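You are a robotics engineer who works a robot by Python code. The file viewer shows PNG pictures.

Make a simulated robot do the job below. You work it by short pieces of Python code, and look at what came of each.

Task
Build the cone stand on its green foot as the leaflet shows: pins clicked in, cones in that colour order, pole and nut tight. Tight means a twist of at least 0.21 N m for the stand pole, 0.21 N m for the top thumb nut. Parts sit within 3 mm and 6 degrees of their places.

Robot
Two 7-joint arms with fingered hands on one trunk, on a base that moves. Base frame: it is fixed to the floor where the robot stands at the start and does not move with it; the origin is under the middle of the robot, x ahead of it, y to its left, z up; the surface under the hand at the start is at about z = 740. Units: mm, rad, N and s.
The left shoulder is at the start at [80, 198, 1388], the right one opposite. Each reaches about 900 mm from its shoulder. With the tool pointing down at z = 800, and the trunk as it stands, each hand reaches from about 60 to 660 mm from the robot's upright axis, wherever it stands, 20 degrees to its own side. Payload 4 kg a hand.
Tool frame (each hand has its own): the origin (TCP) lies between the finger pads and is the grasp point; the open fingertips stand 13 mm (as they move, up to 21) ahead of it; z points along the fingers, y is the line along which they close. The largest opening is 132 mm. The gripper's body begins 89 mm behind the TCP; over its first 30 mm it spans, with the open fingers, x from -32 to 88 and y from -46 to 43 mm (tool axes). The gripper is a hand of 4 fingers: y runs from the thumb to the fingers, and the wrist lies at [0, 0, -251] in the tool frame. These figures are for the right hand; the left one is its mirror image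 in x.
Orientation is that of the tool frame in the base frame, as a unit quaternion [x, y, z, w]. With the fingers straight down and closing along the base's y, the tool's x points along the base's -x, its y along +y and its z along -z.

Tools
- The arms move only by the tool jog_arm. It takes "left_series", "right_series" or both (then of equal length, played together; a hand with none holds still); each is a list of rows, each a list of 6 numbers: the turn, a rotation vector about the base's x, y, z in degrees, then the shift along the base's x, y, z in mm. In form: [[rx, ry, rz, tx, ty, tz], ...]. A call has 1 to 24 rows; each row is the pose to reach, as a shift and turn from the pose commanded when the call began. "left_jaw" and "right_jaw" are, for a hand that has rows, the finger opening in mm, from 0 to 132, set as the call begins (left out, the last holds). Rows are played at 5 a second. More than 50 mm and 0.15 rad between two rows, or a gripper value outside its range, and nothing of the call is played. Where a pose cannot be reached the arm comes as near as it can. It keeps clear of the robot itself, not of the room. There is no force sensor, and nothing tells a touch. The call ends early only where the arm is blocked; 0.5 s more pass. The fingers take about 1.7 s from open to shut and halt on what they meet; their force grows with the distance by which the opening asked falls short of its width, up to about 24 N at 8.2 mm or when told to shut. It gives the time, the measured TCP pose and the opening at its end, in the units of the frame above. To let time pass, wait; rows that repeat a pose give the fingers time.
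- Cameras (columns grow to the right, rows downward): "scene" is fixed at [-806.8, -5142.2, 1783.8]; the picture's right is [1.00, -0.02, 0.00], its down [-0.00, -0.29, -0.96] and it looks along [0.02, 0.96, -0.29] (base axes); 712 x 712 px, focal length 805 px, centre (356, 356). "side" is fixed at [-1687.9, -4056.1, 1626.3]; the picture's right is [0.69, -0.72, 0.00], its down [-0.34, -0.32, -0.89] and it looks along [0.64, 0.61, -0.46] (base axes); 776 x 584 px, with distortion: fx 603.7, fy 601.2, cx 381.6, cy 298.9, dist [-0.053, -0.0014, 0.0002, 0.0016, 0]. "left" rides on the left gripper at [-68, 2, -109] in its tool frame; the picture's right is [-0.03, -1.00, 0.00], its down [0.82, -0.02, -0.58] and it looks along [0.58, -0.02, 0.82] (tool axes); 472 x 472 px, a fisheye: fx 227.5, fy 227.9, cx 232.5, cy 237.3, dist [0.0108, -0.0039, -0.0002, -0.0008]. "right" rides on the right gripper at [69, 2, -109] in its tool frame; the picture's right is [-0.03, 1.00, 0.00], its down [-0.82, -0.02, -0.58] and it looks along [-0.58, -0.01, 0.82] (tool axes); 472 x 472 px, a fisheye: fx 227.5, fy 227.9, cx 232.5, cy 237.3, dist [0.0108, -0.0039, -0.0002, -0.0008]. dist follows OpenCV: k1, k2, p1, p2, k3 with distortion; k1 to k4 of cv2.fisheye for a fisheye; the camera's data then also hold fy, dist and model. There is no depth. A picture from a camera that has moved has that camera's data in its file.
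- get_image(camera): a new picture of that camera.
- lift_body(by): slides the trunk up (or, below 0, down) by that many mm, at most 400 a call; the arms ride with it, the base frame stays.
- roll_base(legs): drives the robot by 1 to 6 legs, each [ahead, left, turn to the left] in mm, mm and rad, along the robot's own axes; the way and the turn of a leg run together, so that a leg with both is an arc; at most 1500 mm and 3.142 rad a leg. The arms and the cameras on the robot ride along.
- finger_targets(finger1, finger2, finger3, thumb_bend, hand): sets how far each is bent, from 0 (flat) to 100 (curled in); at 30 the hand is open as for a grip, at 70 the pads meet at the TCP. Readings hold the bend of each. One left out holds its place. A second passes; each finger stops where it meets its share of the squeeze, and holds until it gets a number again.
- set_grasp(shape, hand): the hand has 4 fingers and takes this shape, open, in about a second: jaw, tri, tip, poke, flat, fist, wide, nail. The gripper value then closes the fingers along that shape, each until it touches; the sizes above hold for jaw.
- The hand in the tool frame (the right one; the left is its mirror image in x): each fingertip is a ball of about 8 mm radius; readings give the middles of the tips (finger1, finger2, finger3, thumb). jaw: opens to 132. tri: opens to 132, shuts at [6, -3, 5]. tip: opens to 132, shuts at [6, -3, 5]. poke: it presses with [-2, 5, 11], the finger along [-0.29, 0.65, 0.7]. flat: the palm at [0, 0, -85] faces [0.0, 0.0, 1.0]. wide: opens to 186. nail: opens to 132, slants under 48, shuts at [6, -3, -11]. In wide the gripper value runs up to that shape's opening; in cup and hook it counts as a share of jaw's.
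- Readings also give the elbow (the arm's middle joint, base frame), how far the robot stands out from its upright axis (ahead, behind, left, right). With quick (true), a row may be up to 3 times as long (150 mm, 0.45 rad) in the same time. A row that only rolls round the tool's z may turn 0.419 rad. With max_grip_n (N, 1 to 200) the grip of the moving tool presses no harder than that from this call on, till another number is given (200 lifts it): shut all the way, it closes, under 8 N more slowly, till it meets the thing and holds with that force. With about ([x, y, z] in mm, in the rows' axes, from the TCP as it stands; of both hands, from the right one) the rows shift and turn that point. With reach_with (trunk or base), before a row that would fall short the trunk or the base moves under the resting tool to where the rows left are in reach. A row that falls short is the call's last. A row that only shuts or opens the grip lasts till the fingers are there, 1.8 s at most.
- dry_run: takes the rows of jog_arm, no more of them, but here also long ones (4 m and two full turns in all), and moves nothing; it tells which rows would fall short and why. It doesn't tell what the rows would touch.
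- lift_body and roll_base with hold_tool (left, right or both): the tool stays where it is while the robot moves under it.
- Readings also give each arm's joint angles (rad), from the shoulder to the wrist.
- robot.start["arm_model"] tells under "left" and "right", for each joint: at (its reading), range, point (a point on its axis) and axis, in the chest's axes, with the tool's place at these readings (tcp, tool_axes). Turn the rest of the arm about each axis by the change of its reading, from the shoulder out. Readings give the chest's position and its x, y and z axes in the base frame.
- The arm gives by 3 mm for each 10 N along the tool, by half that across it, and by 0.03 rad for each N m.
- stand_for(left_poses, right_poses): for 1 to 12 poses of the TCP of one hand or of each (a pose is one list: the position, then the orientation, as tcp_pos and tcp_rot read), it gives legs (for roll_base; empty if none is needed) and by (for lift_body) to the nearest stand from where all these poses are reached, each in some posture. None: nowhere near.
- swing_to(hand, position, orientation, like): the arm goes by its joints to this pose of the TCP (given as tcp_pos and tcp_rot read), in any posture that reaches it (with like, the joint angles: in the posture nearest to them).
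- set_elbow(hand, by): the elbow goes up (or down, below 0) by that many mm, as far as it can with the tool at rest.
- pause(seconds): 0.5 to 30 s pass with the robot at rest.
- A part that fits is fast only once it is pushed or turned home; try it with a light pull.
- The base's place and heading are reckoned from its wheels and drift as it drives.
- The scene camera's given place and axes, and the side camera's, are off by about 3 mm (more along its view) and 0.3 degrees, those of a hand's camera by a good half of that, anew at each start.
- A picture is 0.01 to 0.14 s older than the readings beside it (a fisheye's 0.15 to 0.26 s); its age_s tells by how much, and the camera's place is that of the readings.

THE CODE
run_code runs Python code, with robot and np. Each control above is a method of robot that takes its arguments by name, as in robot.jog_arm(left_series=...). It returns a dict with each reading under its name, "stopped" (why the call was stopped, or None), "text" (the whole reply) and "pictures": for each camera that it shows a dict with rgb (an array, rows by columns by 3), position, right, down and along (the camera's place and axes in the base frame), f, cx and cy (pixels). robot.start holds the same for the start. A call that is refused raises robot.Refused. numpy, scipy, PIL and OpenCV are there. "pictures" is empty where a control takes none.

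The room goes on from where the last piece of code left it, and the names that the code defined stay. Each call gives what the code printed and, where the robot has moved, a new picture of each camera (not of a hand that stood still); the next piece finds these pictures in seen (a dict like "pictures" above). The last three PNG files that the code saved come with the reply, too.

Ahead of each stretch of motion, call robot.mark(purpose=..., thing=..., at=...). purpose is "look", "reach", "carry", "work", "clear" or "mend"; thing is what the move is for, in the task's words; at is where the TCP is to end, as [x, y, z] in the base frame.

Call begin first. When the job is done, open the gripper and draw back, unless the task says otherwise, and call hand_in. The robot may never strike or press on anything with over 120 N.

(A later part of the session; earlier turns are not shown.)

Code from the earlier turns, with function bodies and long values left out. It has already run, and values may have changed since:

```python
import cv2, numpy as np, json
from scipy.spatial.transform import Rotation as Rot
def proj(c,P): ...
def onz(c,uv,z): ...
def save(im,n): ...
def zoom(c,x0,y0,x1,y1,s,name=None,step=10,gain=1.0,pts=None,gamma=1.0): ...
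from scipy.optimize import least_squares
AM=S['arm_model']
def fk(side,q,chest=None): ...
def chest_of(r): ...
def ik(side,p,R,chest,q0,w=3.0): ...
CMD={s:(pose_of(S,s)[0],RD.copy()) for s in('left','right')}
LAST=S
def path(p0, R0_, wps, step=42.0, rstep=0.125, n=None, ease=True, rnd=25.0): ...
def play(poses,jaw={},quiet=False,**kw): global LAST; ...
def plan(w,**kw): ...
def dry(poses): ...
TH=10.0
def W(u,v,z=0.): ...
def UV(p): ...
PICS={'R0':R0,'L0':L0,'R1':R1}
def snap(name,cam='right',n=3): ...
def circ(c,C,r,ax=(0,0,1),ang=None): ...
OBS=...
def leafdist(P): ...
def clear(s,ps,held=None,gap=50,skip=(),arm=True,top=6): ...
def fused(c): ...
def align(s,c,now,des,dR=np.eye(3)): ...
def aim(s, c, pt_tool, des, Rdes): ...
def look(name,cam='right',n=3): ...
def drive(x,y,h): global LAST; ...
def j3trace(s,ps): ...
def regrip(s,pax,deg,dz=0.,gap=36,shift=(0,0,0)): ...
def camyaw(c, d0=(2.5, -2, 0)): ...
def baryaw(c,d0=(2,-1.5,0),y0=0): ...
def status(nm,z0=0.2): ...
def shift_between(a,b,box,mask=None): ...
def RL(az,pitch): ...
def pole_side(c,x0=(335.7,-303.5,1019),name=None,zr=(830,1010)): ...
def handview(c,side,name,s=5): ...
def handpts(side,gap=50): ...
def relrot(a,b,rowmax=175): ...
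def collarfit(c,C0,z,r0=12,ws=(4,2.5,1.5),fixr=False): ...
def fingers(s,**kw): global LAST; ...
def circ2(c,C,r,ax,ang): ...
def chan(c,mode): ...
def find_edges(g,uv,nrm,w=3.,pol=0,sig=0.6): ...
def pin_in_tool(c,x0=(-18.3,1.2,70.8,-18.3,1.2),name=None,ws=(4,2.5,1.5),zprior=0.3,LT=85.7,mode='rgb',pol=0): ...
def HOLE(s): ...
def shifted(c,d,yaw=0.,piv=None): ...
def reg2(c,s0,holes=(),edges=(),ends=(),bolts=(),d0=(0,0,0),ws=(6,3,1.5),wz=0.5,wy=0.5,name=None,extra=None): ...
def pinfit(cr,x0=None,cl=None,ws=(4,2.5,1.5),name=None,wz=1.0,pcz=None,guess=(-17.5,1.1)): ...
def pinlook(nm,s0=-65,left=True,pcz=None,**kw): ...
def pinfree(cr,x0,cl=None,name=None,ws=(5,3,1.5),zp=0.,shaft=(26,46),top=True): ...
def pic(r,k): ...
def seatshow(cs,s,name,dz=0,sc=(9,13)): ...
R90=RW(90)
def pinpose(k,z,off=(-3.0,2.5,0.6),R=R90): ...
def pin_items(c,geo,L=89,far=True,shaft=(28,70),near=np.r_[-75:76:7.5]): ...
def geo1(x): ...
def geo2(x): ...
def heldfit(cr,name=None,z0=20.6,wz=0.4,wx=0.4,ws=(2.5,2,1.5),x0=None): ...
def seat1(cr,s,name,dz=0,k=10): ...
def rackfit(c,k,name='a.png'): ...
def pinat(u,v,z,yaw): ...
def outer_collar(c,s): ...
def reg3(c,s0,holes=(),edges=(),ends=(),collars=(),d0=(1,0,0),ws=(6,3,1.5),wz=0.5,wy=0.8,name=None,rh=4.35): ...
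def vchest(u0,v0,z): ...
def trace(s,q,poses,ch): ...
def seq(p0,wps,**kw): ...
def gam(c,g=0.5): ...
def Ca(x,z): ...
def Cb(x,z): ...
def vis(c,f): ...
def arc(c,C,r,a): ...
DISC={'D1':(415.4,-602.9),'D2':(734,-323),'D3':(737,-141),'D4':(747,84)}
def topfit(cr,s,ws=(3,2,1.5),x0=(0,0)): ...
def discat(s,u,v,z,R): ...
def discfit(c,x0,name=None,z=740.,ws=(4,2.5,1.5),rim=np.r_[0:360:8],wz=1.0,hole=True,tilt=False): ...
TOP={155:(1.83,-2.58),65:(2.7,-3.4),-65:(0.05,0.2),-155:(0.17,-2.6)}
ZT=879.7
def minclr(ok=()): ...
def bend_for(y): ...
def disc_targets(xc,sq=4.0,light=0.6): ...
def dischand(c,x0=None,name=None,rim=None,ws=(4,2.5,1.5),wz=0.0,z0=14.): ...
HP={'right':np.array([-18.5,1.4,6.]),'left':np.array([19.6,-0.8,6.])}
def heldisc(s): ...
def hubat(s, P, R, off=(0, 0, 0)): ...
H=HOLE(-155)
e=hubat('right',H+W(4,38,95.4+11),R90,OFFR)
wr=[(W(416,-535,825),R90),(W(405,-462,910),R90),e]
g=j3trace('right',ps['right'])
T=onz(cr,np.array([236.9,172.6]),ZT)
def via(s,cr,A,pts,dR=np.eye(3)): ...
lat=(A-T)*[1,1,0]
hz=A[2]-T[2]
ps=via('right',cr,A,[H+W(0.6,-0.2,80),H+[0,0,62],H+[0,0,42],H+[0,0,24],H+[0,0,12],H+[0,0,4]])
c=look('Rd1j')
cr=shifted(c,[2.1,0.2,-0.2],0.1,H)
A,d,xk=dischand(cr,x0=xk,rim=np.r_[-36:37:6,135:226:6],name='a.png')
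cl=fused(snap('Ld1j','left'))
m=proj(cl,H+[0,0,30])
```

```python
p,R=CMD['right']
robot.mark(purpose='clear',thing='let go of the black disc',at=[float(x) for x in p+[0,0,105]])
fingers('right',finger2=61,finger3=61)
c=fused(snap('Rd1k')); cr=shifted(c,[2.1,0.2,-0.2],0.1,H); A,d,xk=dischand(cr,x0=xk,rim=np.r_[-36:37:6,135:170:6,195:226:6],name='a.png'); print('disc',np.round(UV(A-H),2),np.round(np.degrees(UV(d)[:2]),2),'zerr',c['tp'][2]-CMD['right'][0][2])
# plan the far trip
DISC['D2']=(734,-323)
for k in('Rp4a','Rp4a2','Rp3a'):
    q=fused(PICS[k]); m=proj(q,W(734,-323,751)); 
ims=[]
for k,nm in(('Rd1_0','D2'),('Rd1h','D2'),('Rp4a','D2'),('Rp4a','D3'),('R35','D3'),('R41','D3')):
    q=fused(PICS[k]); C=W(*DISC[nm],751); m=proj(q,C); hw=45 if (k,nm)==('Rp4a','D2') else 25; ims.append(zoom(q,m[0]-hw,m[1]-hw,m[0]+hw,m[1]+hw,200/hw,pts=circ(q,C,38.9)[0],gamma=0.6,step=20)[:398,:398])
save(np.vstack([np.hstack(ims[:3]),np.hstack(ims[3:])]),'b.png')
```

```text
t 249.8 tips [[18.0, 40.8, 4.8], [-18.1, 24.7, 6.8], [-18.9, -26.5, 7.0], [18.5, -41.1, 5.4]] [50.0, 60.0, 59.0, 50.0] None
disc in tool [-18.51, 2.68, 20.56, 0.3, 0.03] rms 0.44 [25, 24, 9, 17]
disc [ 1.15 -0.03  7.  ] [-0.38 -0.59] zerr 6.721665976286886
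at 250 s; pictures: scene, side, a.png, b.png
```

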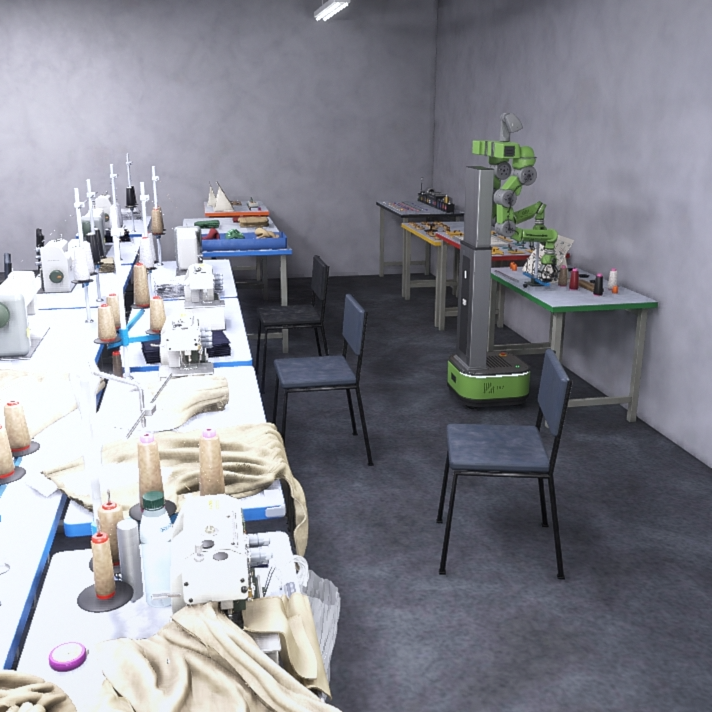

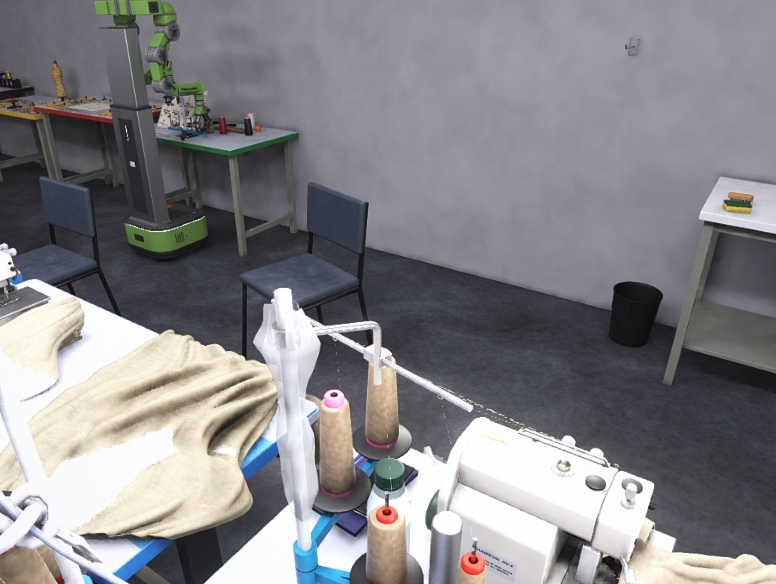

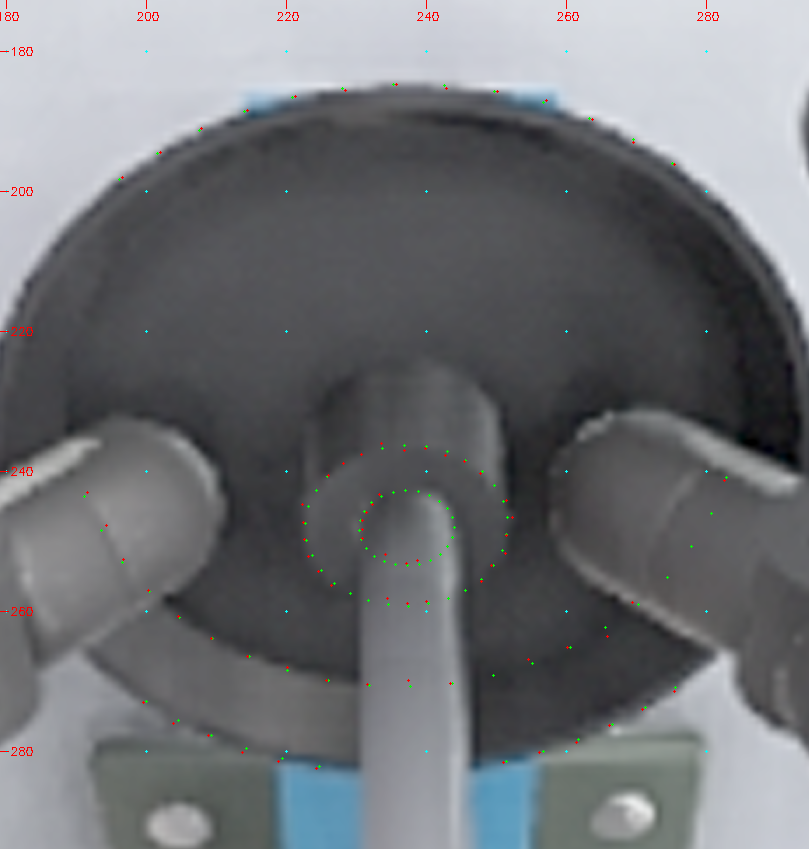

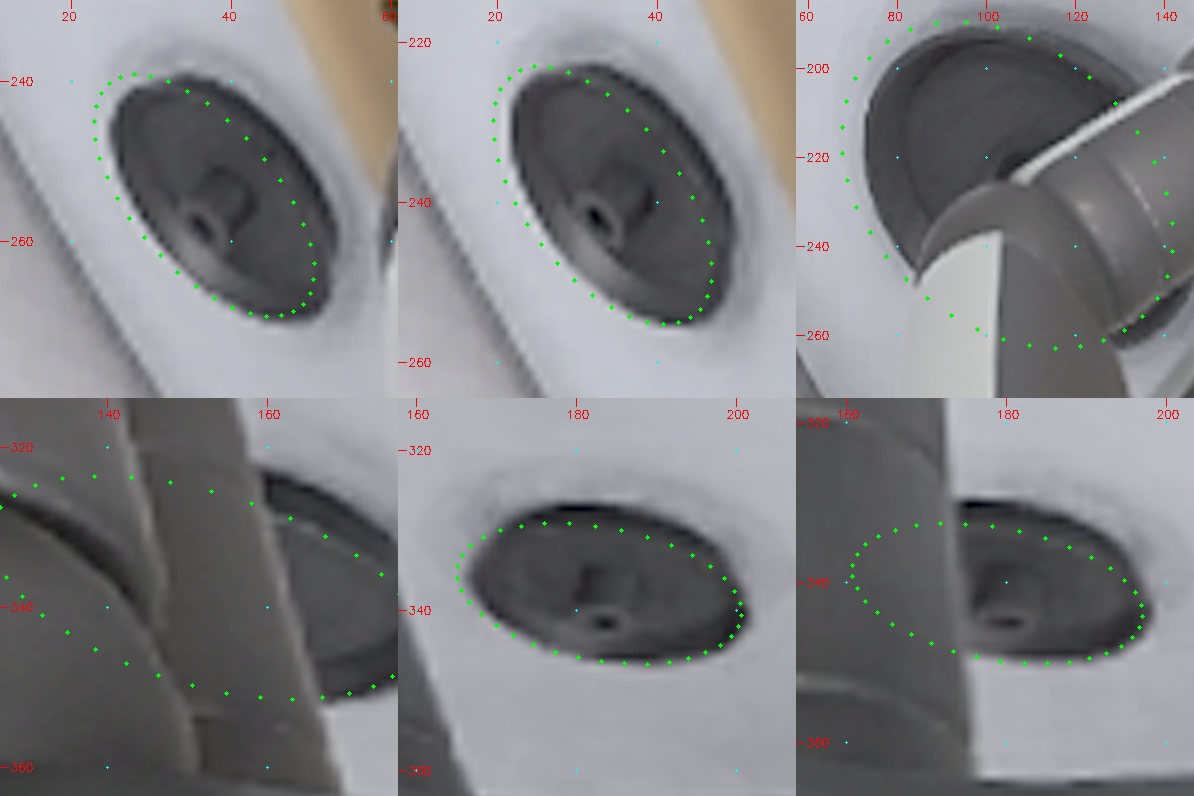

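```python
print([np.round(UV(onz(fused(PICS[k]),np.array(m),758.3)),1) for k,m in(('Rd1h',(32.2,241.8)),('Rd1_0',(35.8,258.2)),('R35',(183.5,341.6)),('R41',(180.2,345)))])
xd2=discfit(fused(PICS['R35']),(730,-321),ws=(4,2.5,1.5),rim=np.r_[100:261:8],wz=3)
def sim(s,ps,ch=None,q=None,start=None,**kw):
    global LAST
    L0,C0=LAST,CMD[s]; L=dict(LAST)
    if ch is not None: L['chest position']=list(ch[0]); L['chest axes']=ch[1].T.tolist()
    if q is not None: L[s+'_joint angles']=list(q)
    LAST=L
    if start is not None: CMD[s]=start
    try:
        g=j3trace(s,ps); clear(s,ps,**kw); qq=np.array(L[s+'_joint angles'])
        for p,R in ps: qq,e=ik(s,p,R,chest_of(L),qq)
    finally: LAST=L0; CMD[s]=C0
    return qq,g
OBS['disc-155']=(332.8,-457,790,804,39); OBS['rack']=(615,-440,740,762,32); OBS['rack2']=(615,-340,740,762,32); OBS['rack3']=(615,-530,740,775,32)
RLd=RL(-90,0); ch0=chest_of(LAST); DU=150
p,R=CMD['right']
wr=[(p+[0,0,102],R),(W(420,-440,915),R90),(W(578,-372,915),R90)]
wl=[(W(492,-105,1035),RL(-90,3)),(W(590,-122,1052),RLd)]
ps=plan({'right':wr,'left':wl},step=41,rnd=25)
qr,g=sim('right',ps['right'],gap=66,skip=('disc-155',)); ql,g=sim('left',ps['left'],gap=70); print(dry(ps)[:200])
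chF=(ch0[0]+W(DU,0,0),ch0[1])
for s,q,tgt in(('right',qr,hubat('right',W(731,-321,740),R90)),('left',ql,hubat('left',W(735,-143,740),RLd))):
    e=ps[s][-1]; st=(e[0]+W(DU,0,0),e[1])
    p2=path(*st,[(tgt[0]+[0,0,90],tgt[1]),tgt],step=41); sim(s,p2,chF,q,st,gap=66)
```

```text
[array([ 728.3, -323.1,  758.3]), array([ 730.6, -320.3,  758.3]), array([ 734.5, -140.2,  758.3]), array([ 732.7, -141.3,  758.3])]
disc [ 729.78 -322.11  739.99] 0.47 [17, 9, 21]
right body gap [28, 28, 30, 35, 38, 42, 49, 66, 89, 100]
rows 10 clear: [('hand/p-155', 18, 3), ('hand/leaf', 30, 9), ('hand/tan', 34, 7), ('hand/red', 36, 5), ('hand/table', 59, 0), ('hand/p-65', 60, 4)]
qmin [-0.28 -0.86  0.61  0.98  2.33  1.83 -0.6   0.01] qmax [-0.13  0.1   0.87  1.76  2.56  2.26 -0.45  0.02] end [-0.28  0.1   0.63  0.98  2.41  2.13 -0.45  0.01]
left body gap [32, 32, 30, 27, 27, 37, 53, 71, 90, 99]
rows 10 clear: [('hand/leaf', 22, 7), ('hand/p155', 76, 0), ('hand/p65', 141, 0), ('hand/table', 178, 0), ('arm/pole', 182, 1), ('hand/pole', 183, 3)]
qmin [-0.03 -0.44  0.74  1.01  1.93  2.49 -1.25  0.01] qmax [ 0.16  0.03  1.19  1.6   2.3   2.81 -1.09  0.02] end [-0.03  0.03  0.99  1.01  1.95  2.75 -1.16  0.01]
every row is in reach
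left fingertips at the last pose, as now bent (base frame): [[561.0, -8.0, 1046.0], [568.0, -44.0, 1046.0], [652.0, -29.0, 1045.0], [646.0, 7.0, 1046.0]]
right fingertips at the 
right body gap [105, 117, 129, 147, 159]
rows 5 clear: [('hand/table', 6, 4), ('hand/rack2', 28, 4), ('hand/wall', 45, 3), ('arm/leaf', 57, 4), ('hand/rack', 64, 4), ('hand/white', 71, 4)]
qmin [-0.35  0.14  0.07  0.55  2.46  1.38 -0.38  0.01] qmax [-0.3   0.54  0.56  0.95  2.75  2.04 -0.05  0.04] end [-0.35  0.54  0.07  0.55  2.75  1.38 -0.05  0.04]
left body gap [101, 104, 107, 110, 115, 122, 132, 145, 153]
rows 9 clear: [('arm/leaf', 4, 8), ('hand/table', 6, 8), ('hand/wall', 37, 0), ('arm/wall', 68, 0), ('hand/leaf', 77, 2), ('hand/rack2', 167, 8)]
qmin [-0.04  0.04  0.11  0.78  2.01  1.5  -1.09  0.02] qmax [-0.03  0.37  0.9   1.14  2.7   2.68 -0.4   0.03] end [-0.04  0.37  0.11  0.78  2.7   1.5  -0.4   0.02]
at 250 s; pictures: scene, side
```

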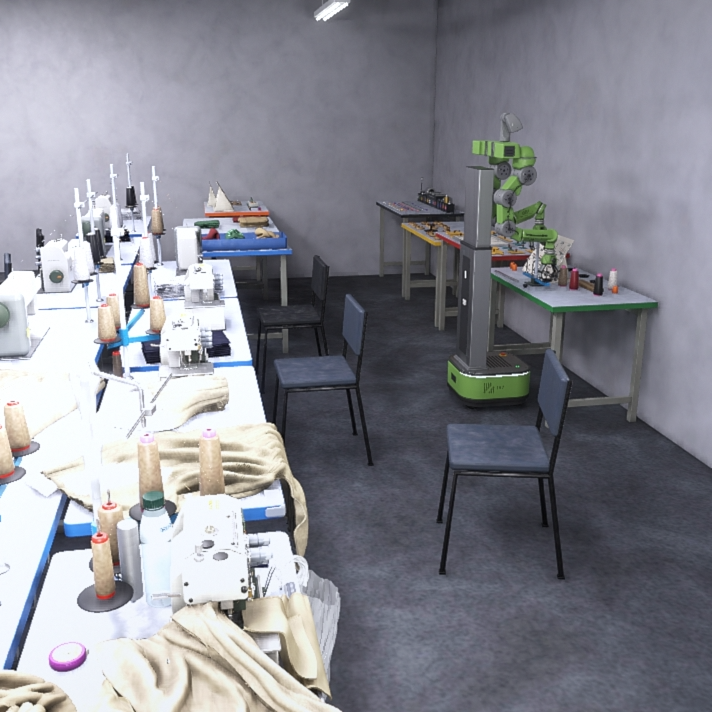

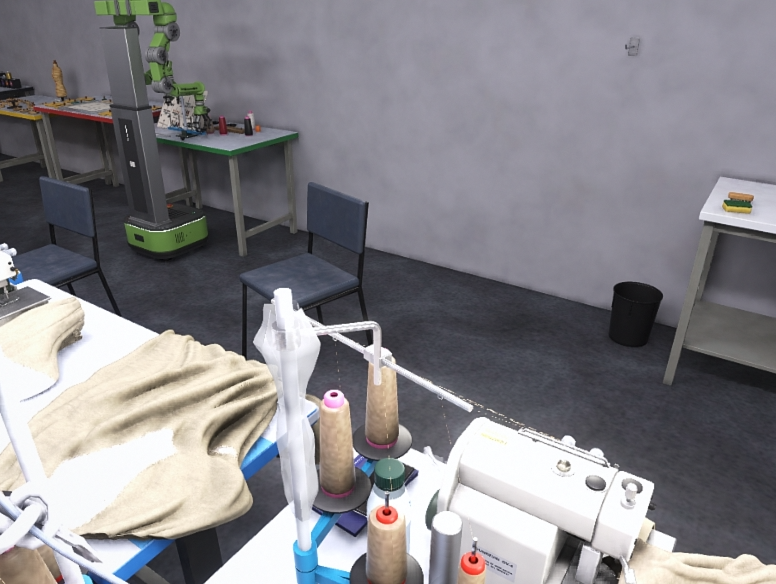

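```python
print(np.round(AM['left']['axis'],2).tolist(),np.round(AM['left']['point']).tolist(),AM['left']['at'])
tgt=hubat('left',W(735,-141,740),RLd)
def armleaf(s,q,ch):
    J=fk(s,q,ch)[2]; t=np.linspace(0,1,25)[:,None]
    return min((leafdist(UV(J[4]*(1-t)+J[5]*t))-43).min(),(leafdist(UV(J[3]*(1-t)+J[4]*t))-55).min())
for du,z in((150,1424),(120,1424),(170,1424),(150,1380)):
    ch=(ch0[0]+W(du,0,z-1424),ch0[1]); q=np.array([-0.04,0.37,0.11,0.78,2.7,1.5,-0.4]); print('du',du,z)
    for j2 in(0.2,0.4,0.6,0.8,1.0,1.2):
        q0=q.copy(); q0[1]=j2
        rg=np.array(AM['left']['range'])
        def res(x):
            t,Rt,_=fk('left',x,ch); return np.r_[t-tgt[0],300*Rot.from_matrix(Rt@tgt[1].T).as_rotvec(),30*(x[1]-j2)]
        s_=least_squares(res,np.clip(q0,rg[:,0]+1e-3,rg[:,1]-1e-3),bounds=(rg[:,0],rg[:,1])); q=s_.x
        J=fk('left',q,ch)[2]; print(np.round(q,2),'err',round(np.linalg.norm(s_.fun[:6]),1),'leaf',round(armleaf('left',q,ch)),np.round(UV(np.array(J[2:6]))).astype(int).tolist())
```

```text
[[-0.0, 0.0, 1.0], [-0.11, -0.99, 0.0], [-0.11, -0.99, 0.0], [-0.11, -0.99, 0.0], [-0.91, 0.1, -0.41], [-0.72, 0.48, 0.5], [-0.0, 0.0, 1.0]] [[77.0, 198.0, 100.0], [77.0, 198.0, 0.0], [153.0, 190.0, -149.0], [323.0, 171.0, -167.0], [426.0, 160.0, -160.0], [614.0, 140.0, -76.0], [615.0, 139.0, -146.0]] [-0.10838, 0.47072, 0.78121, 0.73548, 2.0553, 2.62777, -2.5487]
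du 150 1424
[-0.03  0.26  0.54  0.33  2.76  1.34 -0.34] err 0.6 leaf 20 [[326, -107, 1263], [472, -112, 1172], [546, -115, 1099], [734, -121, 1011]]
[-0.03  0.32  0.66  0.03  2.81  1.19 -0.29] err 0.9 leaf 36 [[336, -108, 1265], [495, -113, 1202], [559, -115, 1120], [735, -121, 1010]]
[-0.03  0.34  0.63  0.03  2.81  1.19 -0.29] err 2.8 leaf 37 [[339, -108, 1267], [498, -113, 1202], [562, -115, 1120], [737, -122, 1010]]
[-0.03  0.37  0.6   0.03  2.81  1.19 -0.29] err 4.9 leaf 38 [[343, -108, 1268], [502, -113, 1203], [565, -116, 1120], [740, -122, 1009]]
[-0.03  0.4   0.56  0.03  2.82  1.19 -0.29] err 7.2 leaf 40 [[348, -108, 1270], [506, -113, 1204], [568, -116, 1120], [743, -122, 1008]]
[-0.03  0.43  0.52  0.03  2.82  1.18 -0.29] err 9.8 leaf 42 [[353, -108, 1272], [511, -114, 1204], [572, -116, 1121], [746, -122, 1006]]
du 120 1424
[-0.03  0.48  0.3   0.33  2.78  1.3  -0.33] err 3.7 leaf 24 [[330, -108, 1276], [473, -113, 1181], [545, -115, 1105], [730, -121, 1012]]
[-0.03  0.51  0.26  0.33  2.78  1.29 -0.33] err 1.6 leaf 25 [[335, -108, 1278], [477, -113, 1183], [548, -115, 1106], [732, -121, 1012]]
[-0.03  0.6   0.32  0.05  2.83  1.14 -0.28] err 0.0 leaf 41 [[348, -109, 1286], [503, -114, 1213], [563, -116, 1128], [734, -121, 1011]]
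[-0.03  0.69  0.21  0.03  2.84  1.1  -0.27] err 3.1 leaf 46 [[360, -109, 1295], [514, -114, 1219], [571, -116, 1132], [738, -122, 1009]]
[-0.03  1.1  -0.45  0.21  2.86  1.01 -0.23] err 4.5 leaf 56 [[402, -111, 1348], [532, -116, 1236], [582, -117, 1145], [739, -123, 1009]]
[-0.04  1.11 -0.45  0.18  2.86  0.99 -0.22] err 4.5 leaf 58 [[403, -111, 1351], [535, -116, 1240], [583, -118, 1148], [738, -124, 1010]]
du 170 1424
[-0.03  0.2   0.33  0.74  2.7   1.52 -0.41] err 0.0 leaf 2 [[337, -107, 1260], [453, -111, 1134], [536, -114, 1071], [734, -121, 1011]]
[-0.03  0.4  -0.14  1.08  2.67  1.59 -0.44] err 0.0 leaf -6 [[369, -108, 1270], [446, -111, 1117], [533, -114, 1059], [734, -121, 1011]]
[-0.03  0.56 -0.45  1.21  2.67  1.58 -0.43] err 0.2 leaf -5 [[393, -109, 1283], [448, -111, 1120], [533, -114, 1061], [734, -121, 1011]]
[-0.03  0.57 -0.45  1.2   2.67  1.58 -0.43] err 1.1 leaf -4 [[394, -109, 1284], [449, -111, 1121], [535, -114, 1062], [736, -121, 1010]]
[-0.03  0.58 -0.45  1.19  2.68  1.57 -0.43] err 2.1 leaf -4 [[394, -109, 1284], [451, -111, 1122], [536, -114, 1062], [737, -121, 1010]]
[-0.03  0.58 -0.45  1.18  2.68  1.57 -0.43] err 3.1 leaf -3 [[395, -109, 1285], [453, -111, 1123], [538, -114, 1063], [738, -122, 1010]]
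du 150 1380
[-0.03  0.2   0.38  0.82  2.63  1.69 -0.48] err 0.0 leaf -16 [[317, -107, 1216], [439, -111, 1096], [530, -114, 1045], [734, -121, 1011]]
[-0.03  0.4  -0.09  1.16  2.59  1.77 -0.51] err 0.0 leaf -25 [[349, -108, 1226], [435, -111, 1078], [528, -114, 1032], [734, -121, 1011]]
[-0.03  0.59 -0.45  1.32  2.6   1.76 -0.51] err 0.0 leaf -24 [[376, -109, 1241], [435, -111, 1080], [528, -114, 1033], [734, -121, 1011]]
[-0.03  0.59 -0.45  1.32  2.6   1.76 -0.51] err 0.9 leaf -23 [[377, -109, 1242], [436, -111, 1081], [529, -114, 1034], [735, -121, 1011]]
[-0.03  0.6  -0.45  1.31  2.6   1.76 -0.51] err 1.8 leaf -23 [[378, -109, 1242], [438, -111, 1081], [531, -114, 1034], [737, -121, 1010]]
[-0.03  0.6  -0.45  1.3   2.6   1.76 -0.51] err 2.7 leaf -23 [[378, -109, 1243], [439, -111, 1082], [532, -114, 1035], [738, -122, 1010]]
at 250 s; pictures: none, as the robot has not moved
```

```python
import io,contextlib
def quiet(f,*a,**k):
    with contextlib.redirect_stdout(io.StringIO()): return f(*a,**k)
for du,dv in((130,0),(125,30),(118,45),(112,60),(135,0)):
    chF=(ch0[0]+W(du,dv,0),ch0[1]); out=[]
    wr=[(p+[0,0,102],R),(W(420,-440,915),R90),(W(725-du,-350-dv-22,915),R90)]
    wl=[(W(492,-110,1035),RL(-90,3)),(W(735-du,-122-dv,1052),RLd)]
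    ps=plan({'right':wr,'left':wl},step=41,rnd=25)
    for s,tgt in(('right',hubat('right',W(730,-322,740),R90)),('left',hubat('left',W(734,-141,740),RLd))):
        q,g=quiet(sim,s,ps[s],gap=66,skip=('disc-155',)); m1=minclr()
        e=ps[s][-1]; st=(e[0]+W(du,dv,0),e[1])
        p2=path(*st,[(tgt[0]+[0,0,90],tgt[1]),tgt],step=41); q,g2=quiet(sim,s,p2,chF,q,st,gap=66)
        t=fk(s,q,chF)[0]; out.append((s,g,round(m1),np.round(q[1:4],2).tolist(),round(np.linalg.norm(t-tgt[0]),1),round(CLR['arm/leaf'])))
    print(du,dv,out)
```

```text
130 0 [('right', 28, 18, [0.78, -0.12, 0.38], np.float64(0.2), 63), ('left', 26, 21, [0.5, 0.04, 0.67], np.float64(0.0), 10)]
125 30 [('right', 28, 18, [0.69, -0.04, 0.43], np.float64(0.1), 56), ('left', 27, 21, [0.56, -0.0, 0.63], np.float64(0.0), 14)]
118 45 [('right', 28, 18, [0.75, -0.09, 0.39], np.float64(0.2), 55), ('left', 26, 20, [0.64, -0.06, 0.55], np.float64(0.0), 20)]
112 60 [('right', 28, 18, [0.83, -0.16, 0.35], np.float64(0.5), 55), ('left', 26, 20, [0.75, -0.13, 0.45], np.float64(0.1), 26)]
135 0 [('right', 28, 18, [0.68, -0.04, 0.44], np.float64(0.1), 60), ('left', 26, 22, [0.46, 0.06, 0.7], np.float64(0.0), 8)]
at 250 s; pictures: none, as the robot has not moved
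```

```python
du,dv=115,55; DISC['D2']=(730,-322); DISC['D3']=(734,-141)
p,R=CMD['right']
wr=[(p+[0,0,102],R),(W(420,-450,915),R90),(W(724-du,-366-dv,915),R90)]
wl=[(W(490,-115,1035),RL(-90,3)),(W(732-du,-122-dv,1052),RLd)]
ps=plan({'right':wr,'left':wl},step=41,rnd=25)
q,g1=sim('right',ps['right'],gap=66,skip=('disc-155',)); m1=minclr(); q,g2=sim('left',ps['left'],gap=70); m2=minclr(); t=dry(ps); print(t[:30])
if t.startswith('every') and min(g1,g2)>3 and min(m1,m2)>8:
    robot.mark(purpose='reach',thing='the two far black discs',at=[float(x) for x in hubat('right',W(*DISC['D2'],740),R90)[0]])
    r=play(ps)
    NEAR=UV(chest_of(LAST)[0])[:2].copy(); print(NEAR)
    c=fused(snap('Rd2_0')); cl=fused(snap('Ld3_0','left'))
    save(cv2.resize(cl['rgb'],None,fx=2,fy=2,interpolation=cv2.INTER_CUBIC),'a.png')
```

```text
right body gap [28, 28, 29, 31, 34, 34, 40, 56, 79, 105, 118]
rows 11 clear: [('hand/p-155', 17, 3), ('hand/red', 34, 6), ('hand/tan', 36, 8), ('hand/table', 59, 0), ('hand/p-65', 66, 0), ('hand/leaf', 76, 10)]
qmin [-0.18 -0.86  0.59  0.9   2.33  1.83 -0.64  0.  ] qmax [-0.13  0.19  0.87  1.77  2.57  2.25 -0.45  0.02] end [-0.17  0.19  0.59  0.9   2.44  2.08 -0.54  0.01]
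left body gap [32, 31, 27, 25, 27, 40, 57, 75, 94, 113, 122]
rows 11 clear: [('hand/leaf', 21, 7), ('hand/p155', 76, 0), ('hand/p65', 140, 0), ('hand/wall', 160, 10), ('hand/pole', 176, 3), ('arm/pole', 176, 9)]
qmin [-0.14 -0.45  0.74  0.98  1.93  2.49 -1.23  0.01] qmax [ 0.16  0.21  1.17  1.6   2.3   2.82 -1.    0.02] end [-0.14  0.21  0.82  0.98  2.    2.7  -1.    0.01]
every row is in reach
left fin
t 253.4 stopped None {}
right p [ 678.  -309.3  915.3] err [ 5.1 -0.4  0.3] rot err deg [-0.18  0.15 -0.18] gap 67.5 q [-0.168, 0.188, 0.595, 0.918, 2.423, 2.103, -0.552] elbow [385.1, -411.1, 1168.2]
left p [ 643.1  -67.9 1050. ] err [ 4.7 -0.7 -2. ] rot err deg [-0.22 -0.26  0.14] gap 69.3 q [-0.143, 0.213, 0.801, 1.012, 1.984, 2.714, -1.011] elbow [349.5, -71.3, 1200.8]
chest [110.6, -288.5, 1423.6] base [109.0, -288.8, 0.175]
[  58.82223823 -303.32252519]
at 253 s; pictures: scene, right, left, side, a.png
```

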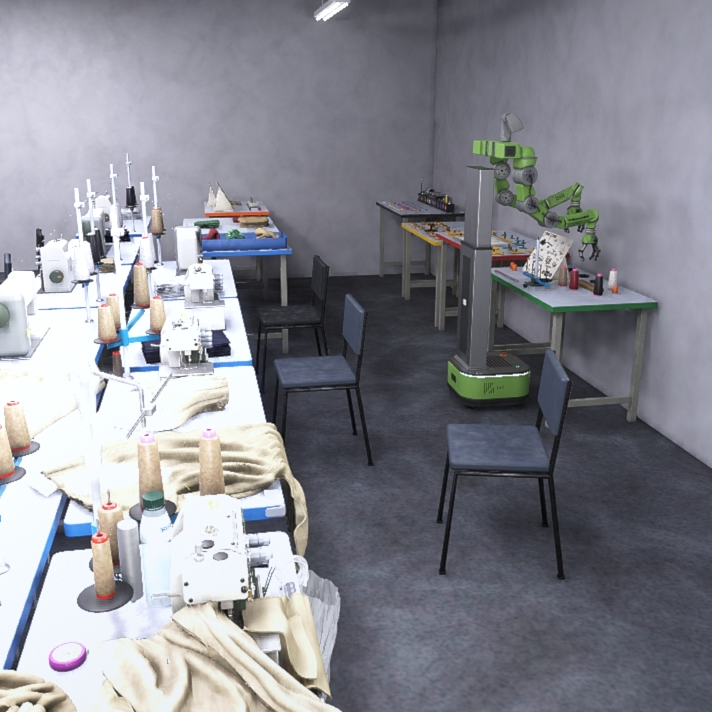

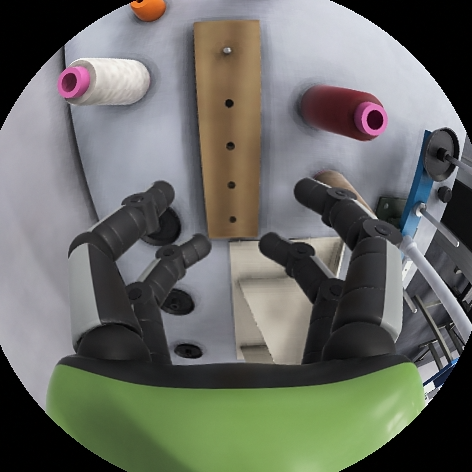

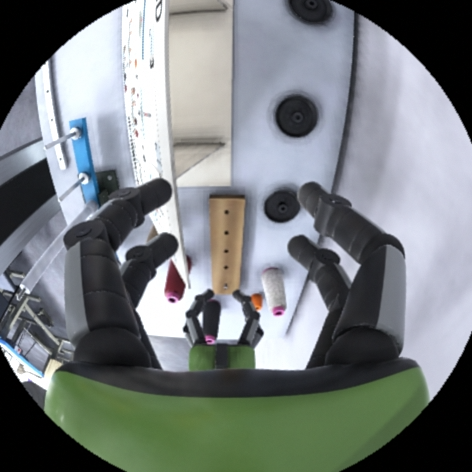

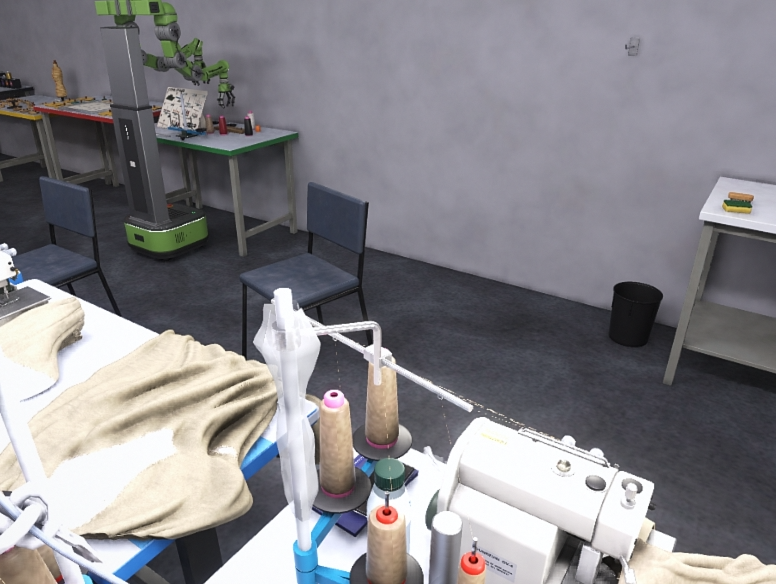

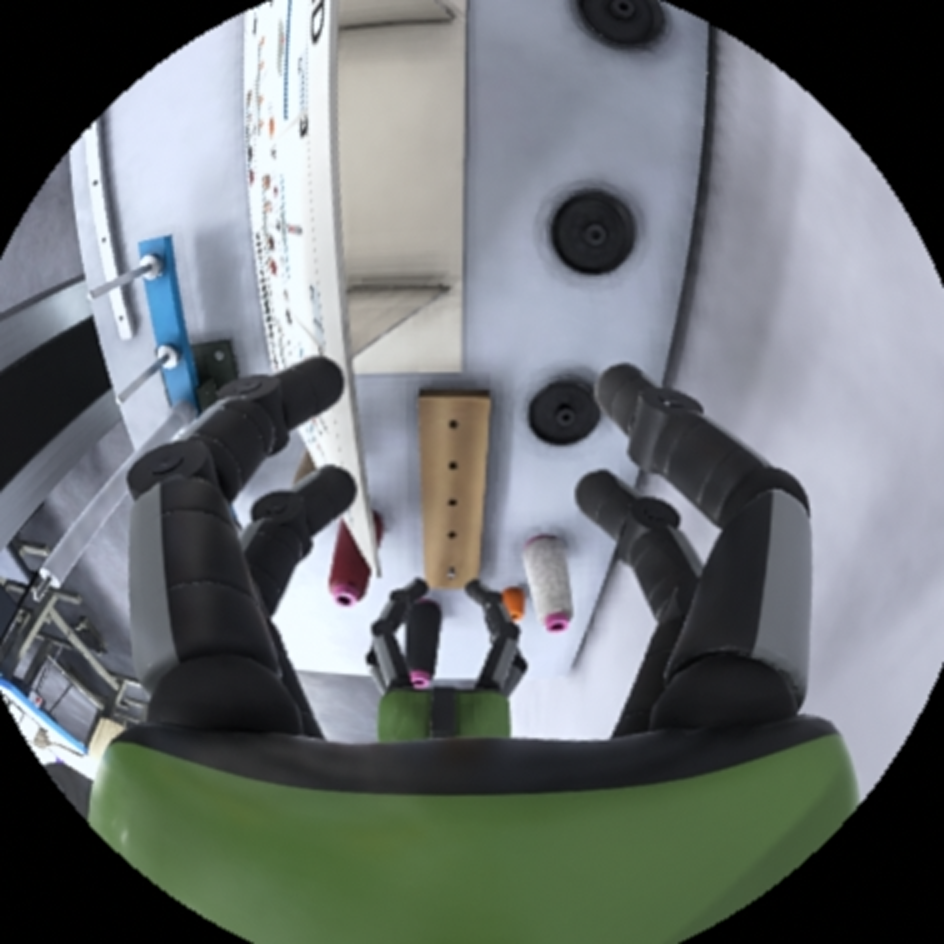

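```python
x3=discfit(cl,DISC['D3'],wz=3,ws=(5,3,1.5)); x4=discfit(cl,DISC['D4'],wz=3,ws=(5,3,1.5),rim=np.r_[-110:111:8],hole=False)
print('leaflet base edge',np.round(UV(onz(cl,np.array([[232,60],[231,150]]),745)),0),'wall foot',np.round(UV(onz(cl,np.array([[349,100],[337,170]]),740)),0))
b=W(NEAR[0]+du,NEAR[1]+dv); r=drive(b[0],b[1],np.radians(TH))
fingers('left',finger1=50,thumb_bend=50,finger2=61,finger3=61)
c=fused(snap('Rd2_1')); cl=fused(snap('Ld3_1','left'))
x3=discfit(cl,x3,wz=3,ws=(5,3,1.5),name='a.png'); x2=discfit(c,DISC['D2'],wz=3,ws=(5,3,1.5),name='b.png')
```

```text
disc [ 735.09 -139.22  739.97] 0.45 [44, 21, 24]
disc [745.83  77.94 740.  ] 0.69 [15, 22]
leaflet base edge [[ 619.  -47.  745.]
 [ 622. -211.  745.]] wall foot [[ 838.  -91.  740.]
 [ 839. -236.  740.]]
t 255.4 stopped None {}
left p [ 749.8    6.5 1049.4] err [ 4.6 -1.6 -2.5] rot err deg [-0.16 -0.01  0.2 ] gap 69.3 q [-0.147, 0.213, 0.806, 1.004, 1.977, 2.717, -1.014] elbow [453.8, -2.6, 1200.6]
right p [ 782.6 -236.2  915.1] err [ 3.2 -2.6  0.2] rot err deg [-0.19  0.31 -0.12] gap 67.5 q [-0.168, 0.187, 0.597, 0.92, 2.421, 2.105, -0.553] elbow [491.6, -339.3, 1165.7]
chest [217.2, -212.7, 1423.5] base [214.0, -215.4, 0.176]
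chest UV [ 177.  -247.2 1423.5]
t 257.2 tips [[-18.1, 40.8, 5.2], [17.6, 22.8, 5.3], [17.6, -22.6, 5.8], [-17.5, -41.6, 5.1]] [50.0, 61.0, 61.0, 50.0] None
disc [ 733.93 -137.7   739.97] 0.61 [41, 23, 15]
disc [ 728.2  -321.34  739.84] 0.38 [45, 28, 24]
at 257 s; pictures: scene, right, left, side, a.png, b.png
```

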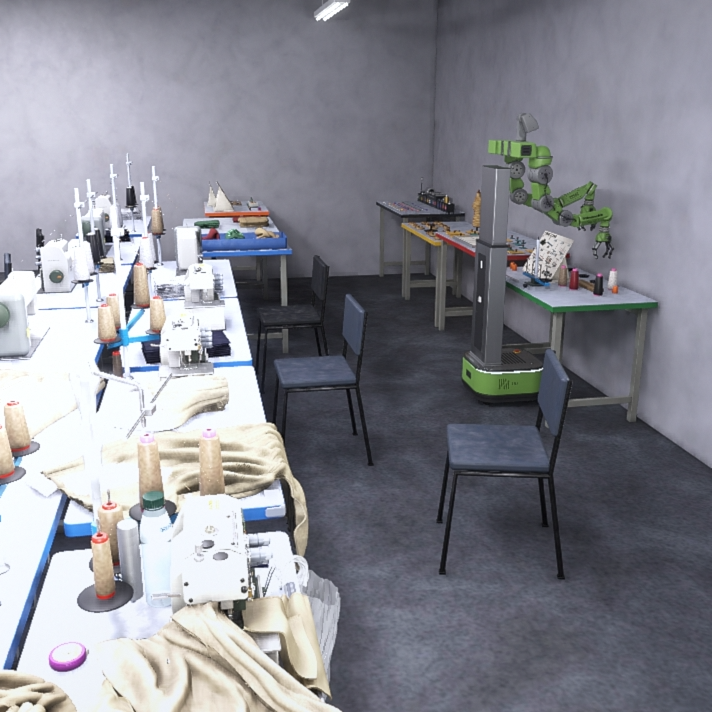

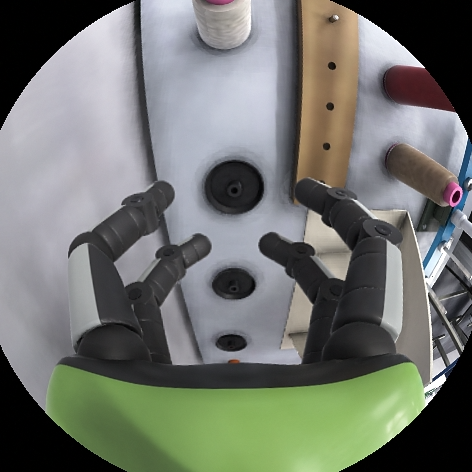

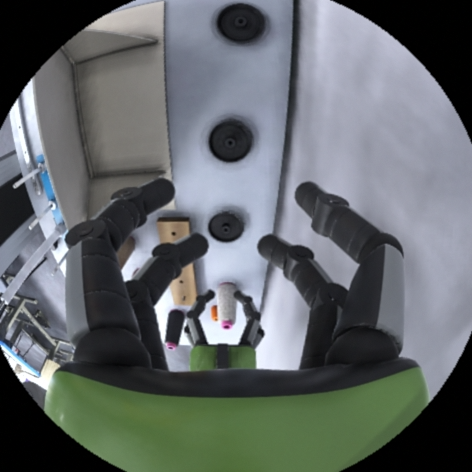

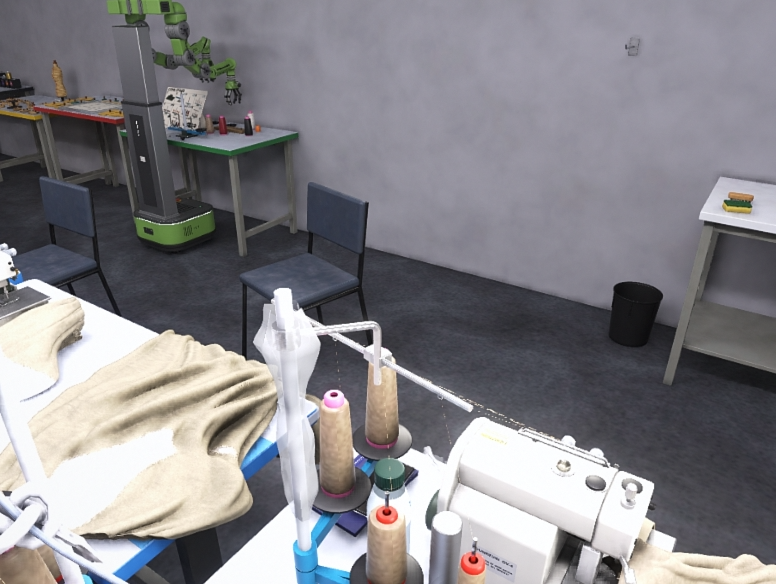

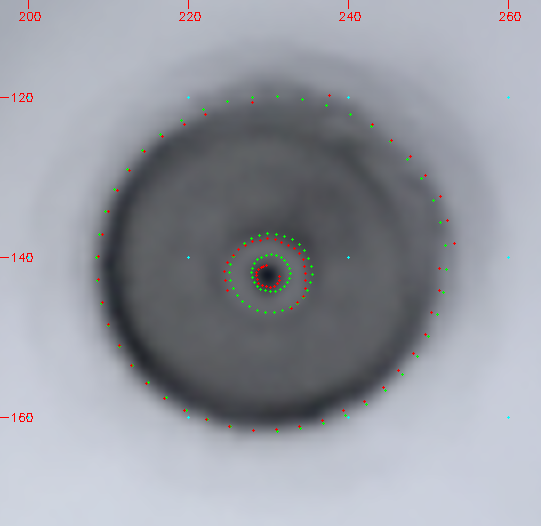

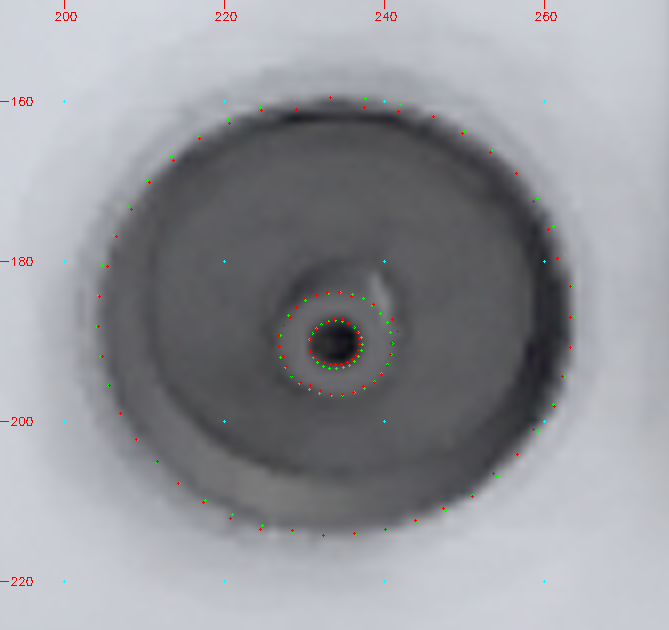

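```python
er=aim('right',c,HP['right'],W(x2[0],x2[1],754+14),R90); el=aim('left',cl,HP['left'],W(x3[0],x3[1],754+14),RLd)
ps=plan({'right':[(er[0]+[0,0,70],er[1]),er],'left':[(el[0]+[0,0,120],el[1]),el]},step=41)
ok=True
for s in ps:
    q,g=sim(s,ps[s]+[(ps[s][-1][0]-[0,0,14],ps[s][-1][1])],gap=66); ok&=g>3 and minclr(('table',))>12
t=dry(ps); print(t[:200])
if ok and t.startswith('every'):
    r=play(ps); c=look('Rd2a'); cl=fused(snap('Ld3a','left'))
    RIMF=np.r_[-36:37:6,130:231:6]
    x2=discfit(c,x2,wz=0.5,rim=RIMF,name='a.png'); x3=discfit(cl,x3,wz=0.5,rim=RIMF,name='b.png')
    for q,x in((c,x2),(cl,x3)): print(np.round(q['tR'].T@(W(x[0],x[1],x[2]+14)-q['tp']),2))
    print('forearm over leaflet',armleaf('left',np.array(LAST['left_joint angles']),chest_of(LAST)))
```

```text
right body gap [119, 123, 128, 134, 141, 150, 161, 167, 180]
rows 9 clear: [('hand/table', 6, 8), ('hand/rack2', 22, 8), ('arm/leaf', 46, 8), ('hand/wall', 50, 6), ('hand/rack', 63, 8), ('hand/white', 73, 8)]
qmin [-0.23  0.2   0.01  0.48  2.46  1.32 -0.51  0.01] qmax [-0.18  0.63  0.55  0.91  2.77  2.05 -0.14  0.05] end [-0.23  0.63  0.01  0.48  2.77  1.32 -0.14  0.05]
left body gap [124, 126, 129, 133, 139, 149, 163, 172, 182]
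rows 9 clear: [('hand/table', 8, 8), ('arm/leaf', 16, 8), ('hand/wall', 42, 0), ('arm/wall', 72, 0), ('hand/leaf', 72, 2), ('hand/rack2', 175, 8)]
qmin [-0.14  0.22 -0.04  0.61  2.05  1.39 -0.95  0.02] qmax [-0.13  0.6   0.72  1.1   2.75  2.64 -0.27  0.04] end [-0.13  0.6  -0.04  0.61  2.75  1.39 -0.27  0.03]
every row is in reach
left fingertips at the last pose, as now bent (base frame): [[699.0, 22.0, 769.0], [723.0, -10.0, 769.0], [769.0, -2.0, 768.0], [780.0, 36.0, 769.0]]
right fingertips at the last
t 259.9 stopped None {}
right p [ 777.1 -208.2  774. ] err [ 2.4 -2.8  1.2] rot err deg [-0.33  0.27 -0.27] gap 67.5 q [-0.225, 0.538, 0.099, 0.583, 2.724, 1.447, -0.192] elbow [523.7, -312.9, 1166.1]
left p [742.3  10.4 773.1] err [ 2.  -3.7 -1.8] rot err deg [-0.03 -0.03  0.27] gap 66.2 q [-0.133, 0.524, 0.03, 0.709, 2.707, 1.494, -0.297] elbow [457.2, -0.1, 1155.7]
chest [216.5, -214.6, 1422.9] base [213.7, -215.5, 0.176]
disc [ 727.48 -321.33  739.91] 0.28 [28, 26, 21]
disc [ 734.18 -134.31  747.83] 0.86 [26, 12, 5]
[-18.6    2.56  20.17]
[15.16 -0.62 12.07]
forearm over leaflet 17.764144254330624
at 260 s; pictures: scene, right, left, side, a.png, b.png
```

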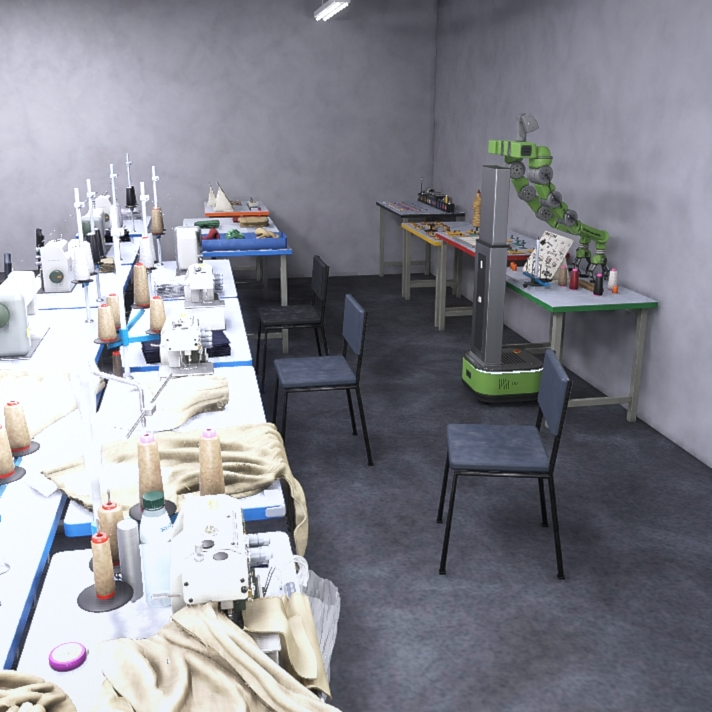

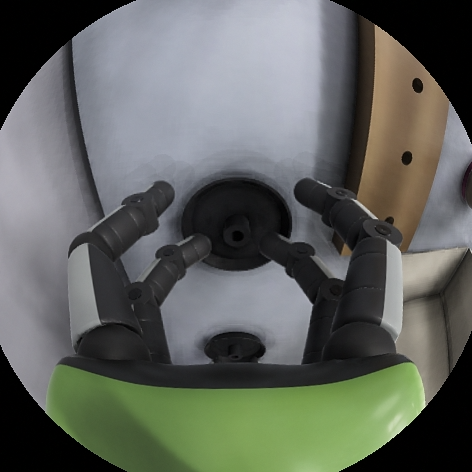

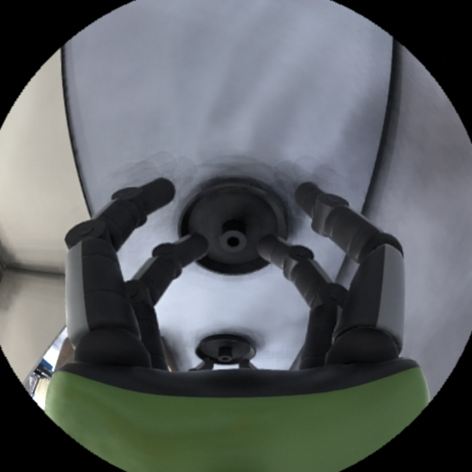

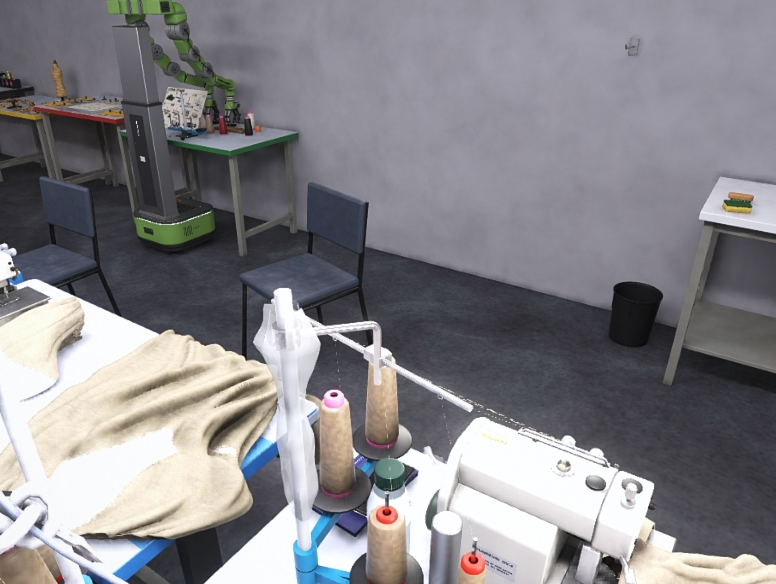

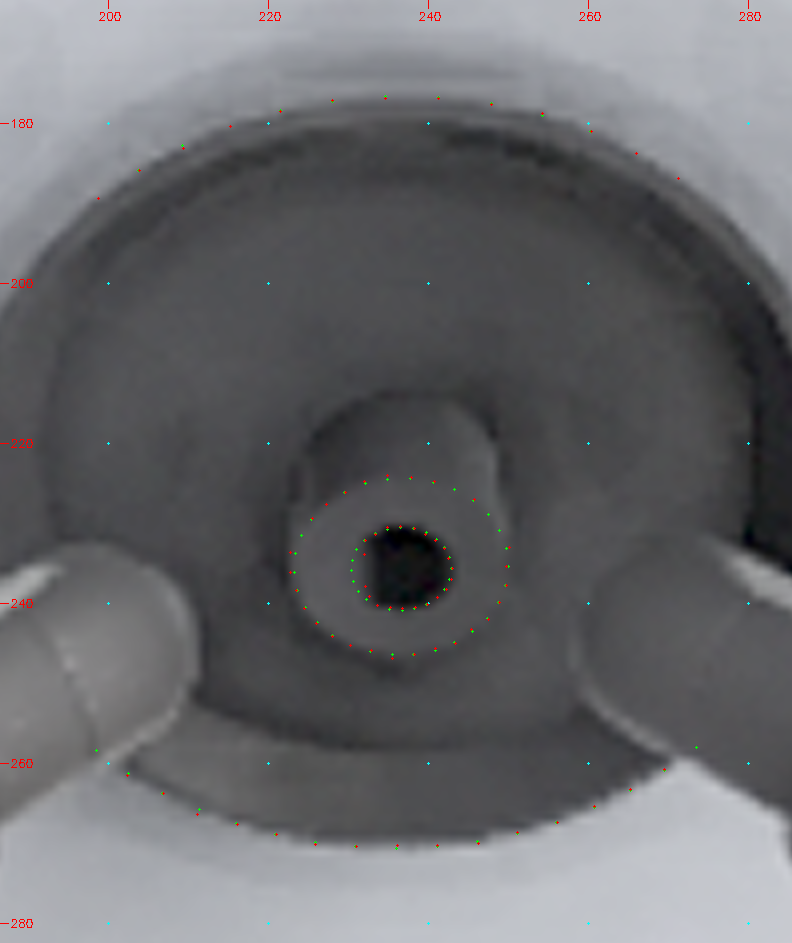

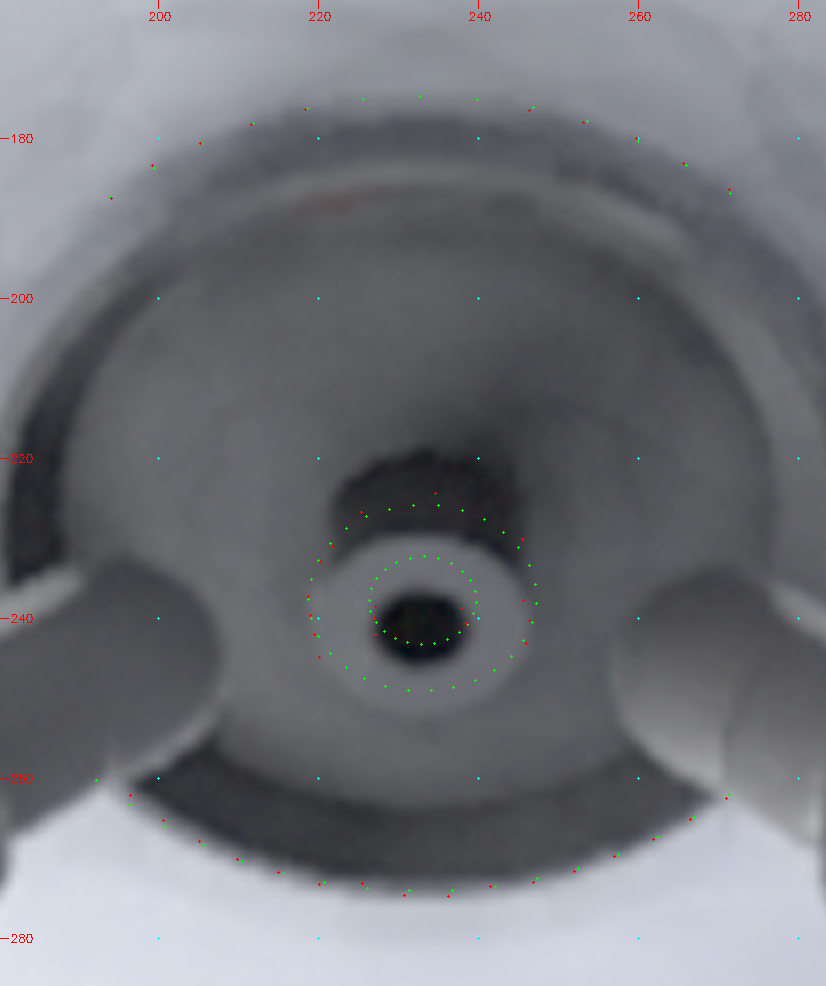

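```python
P=UV(onz(cl,np.array([232.7,241.3]),758.3)); print(P)
x3=discfit(cl,P,wz=0.5,rim=np.r_[130:231:5],name='b.png',ws=(2.5,2,1.5)); print(np.round(cl['tR'].T@(W(x3[0],x3[1],x3[2]+14)-cl['tp']),2))
```

```text
[ 734.24576919 -142.73818104  758.3       ]
disc [ 734.32 -142.49  740.1 ] 0.48 [20, 29, 24]
[23.32 -0.77 19.8 ]
at 260 s; pictures: b.png
```

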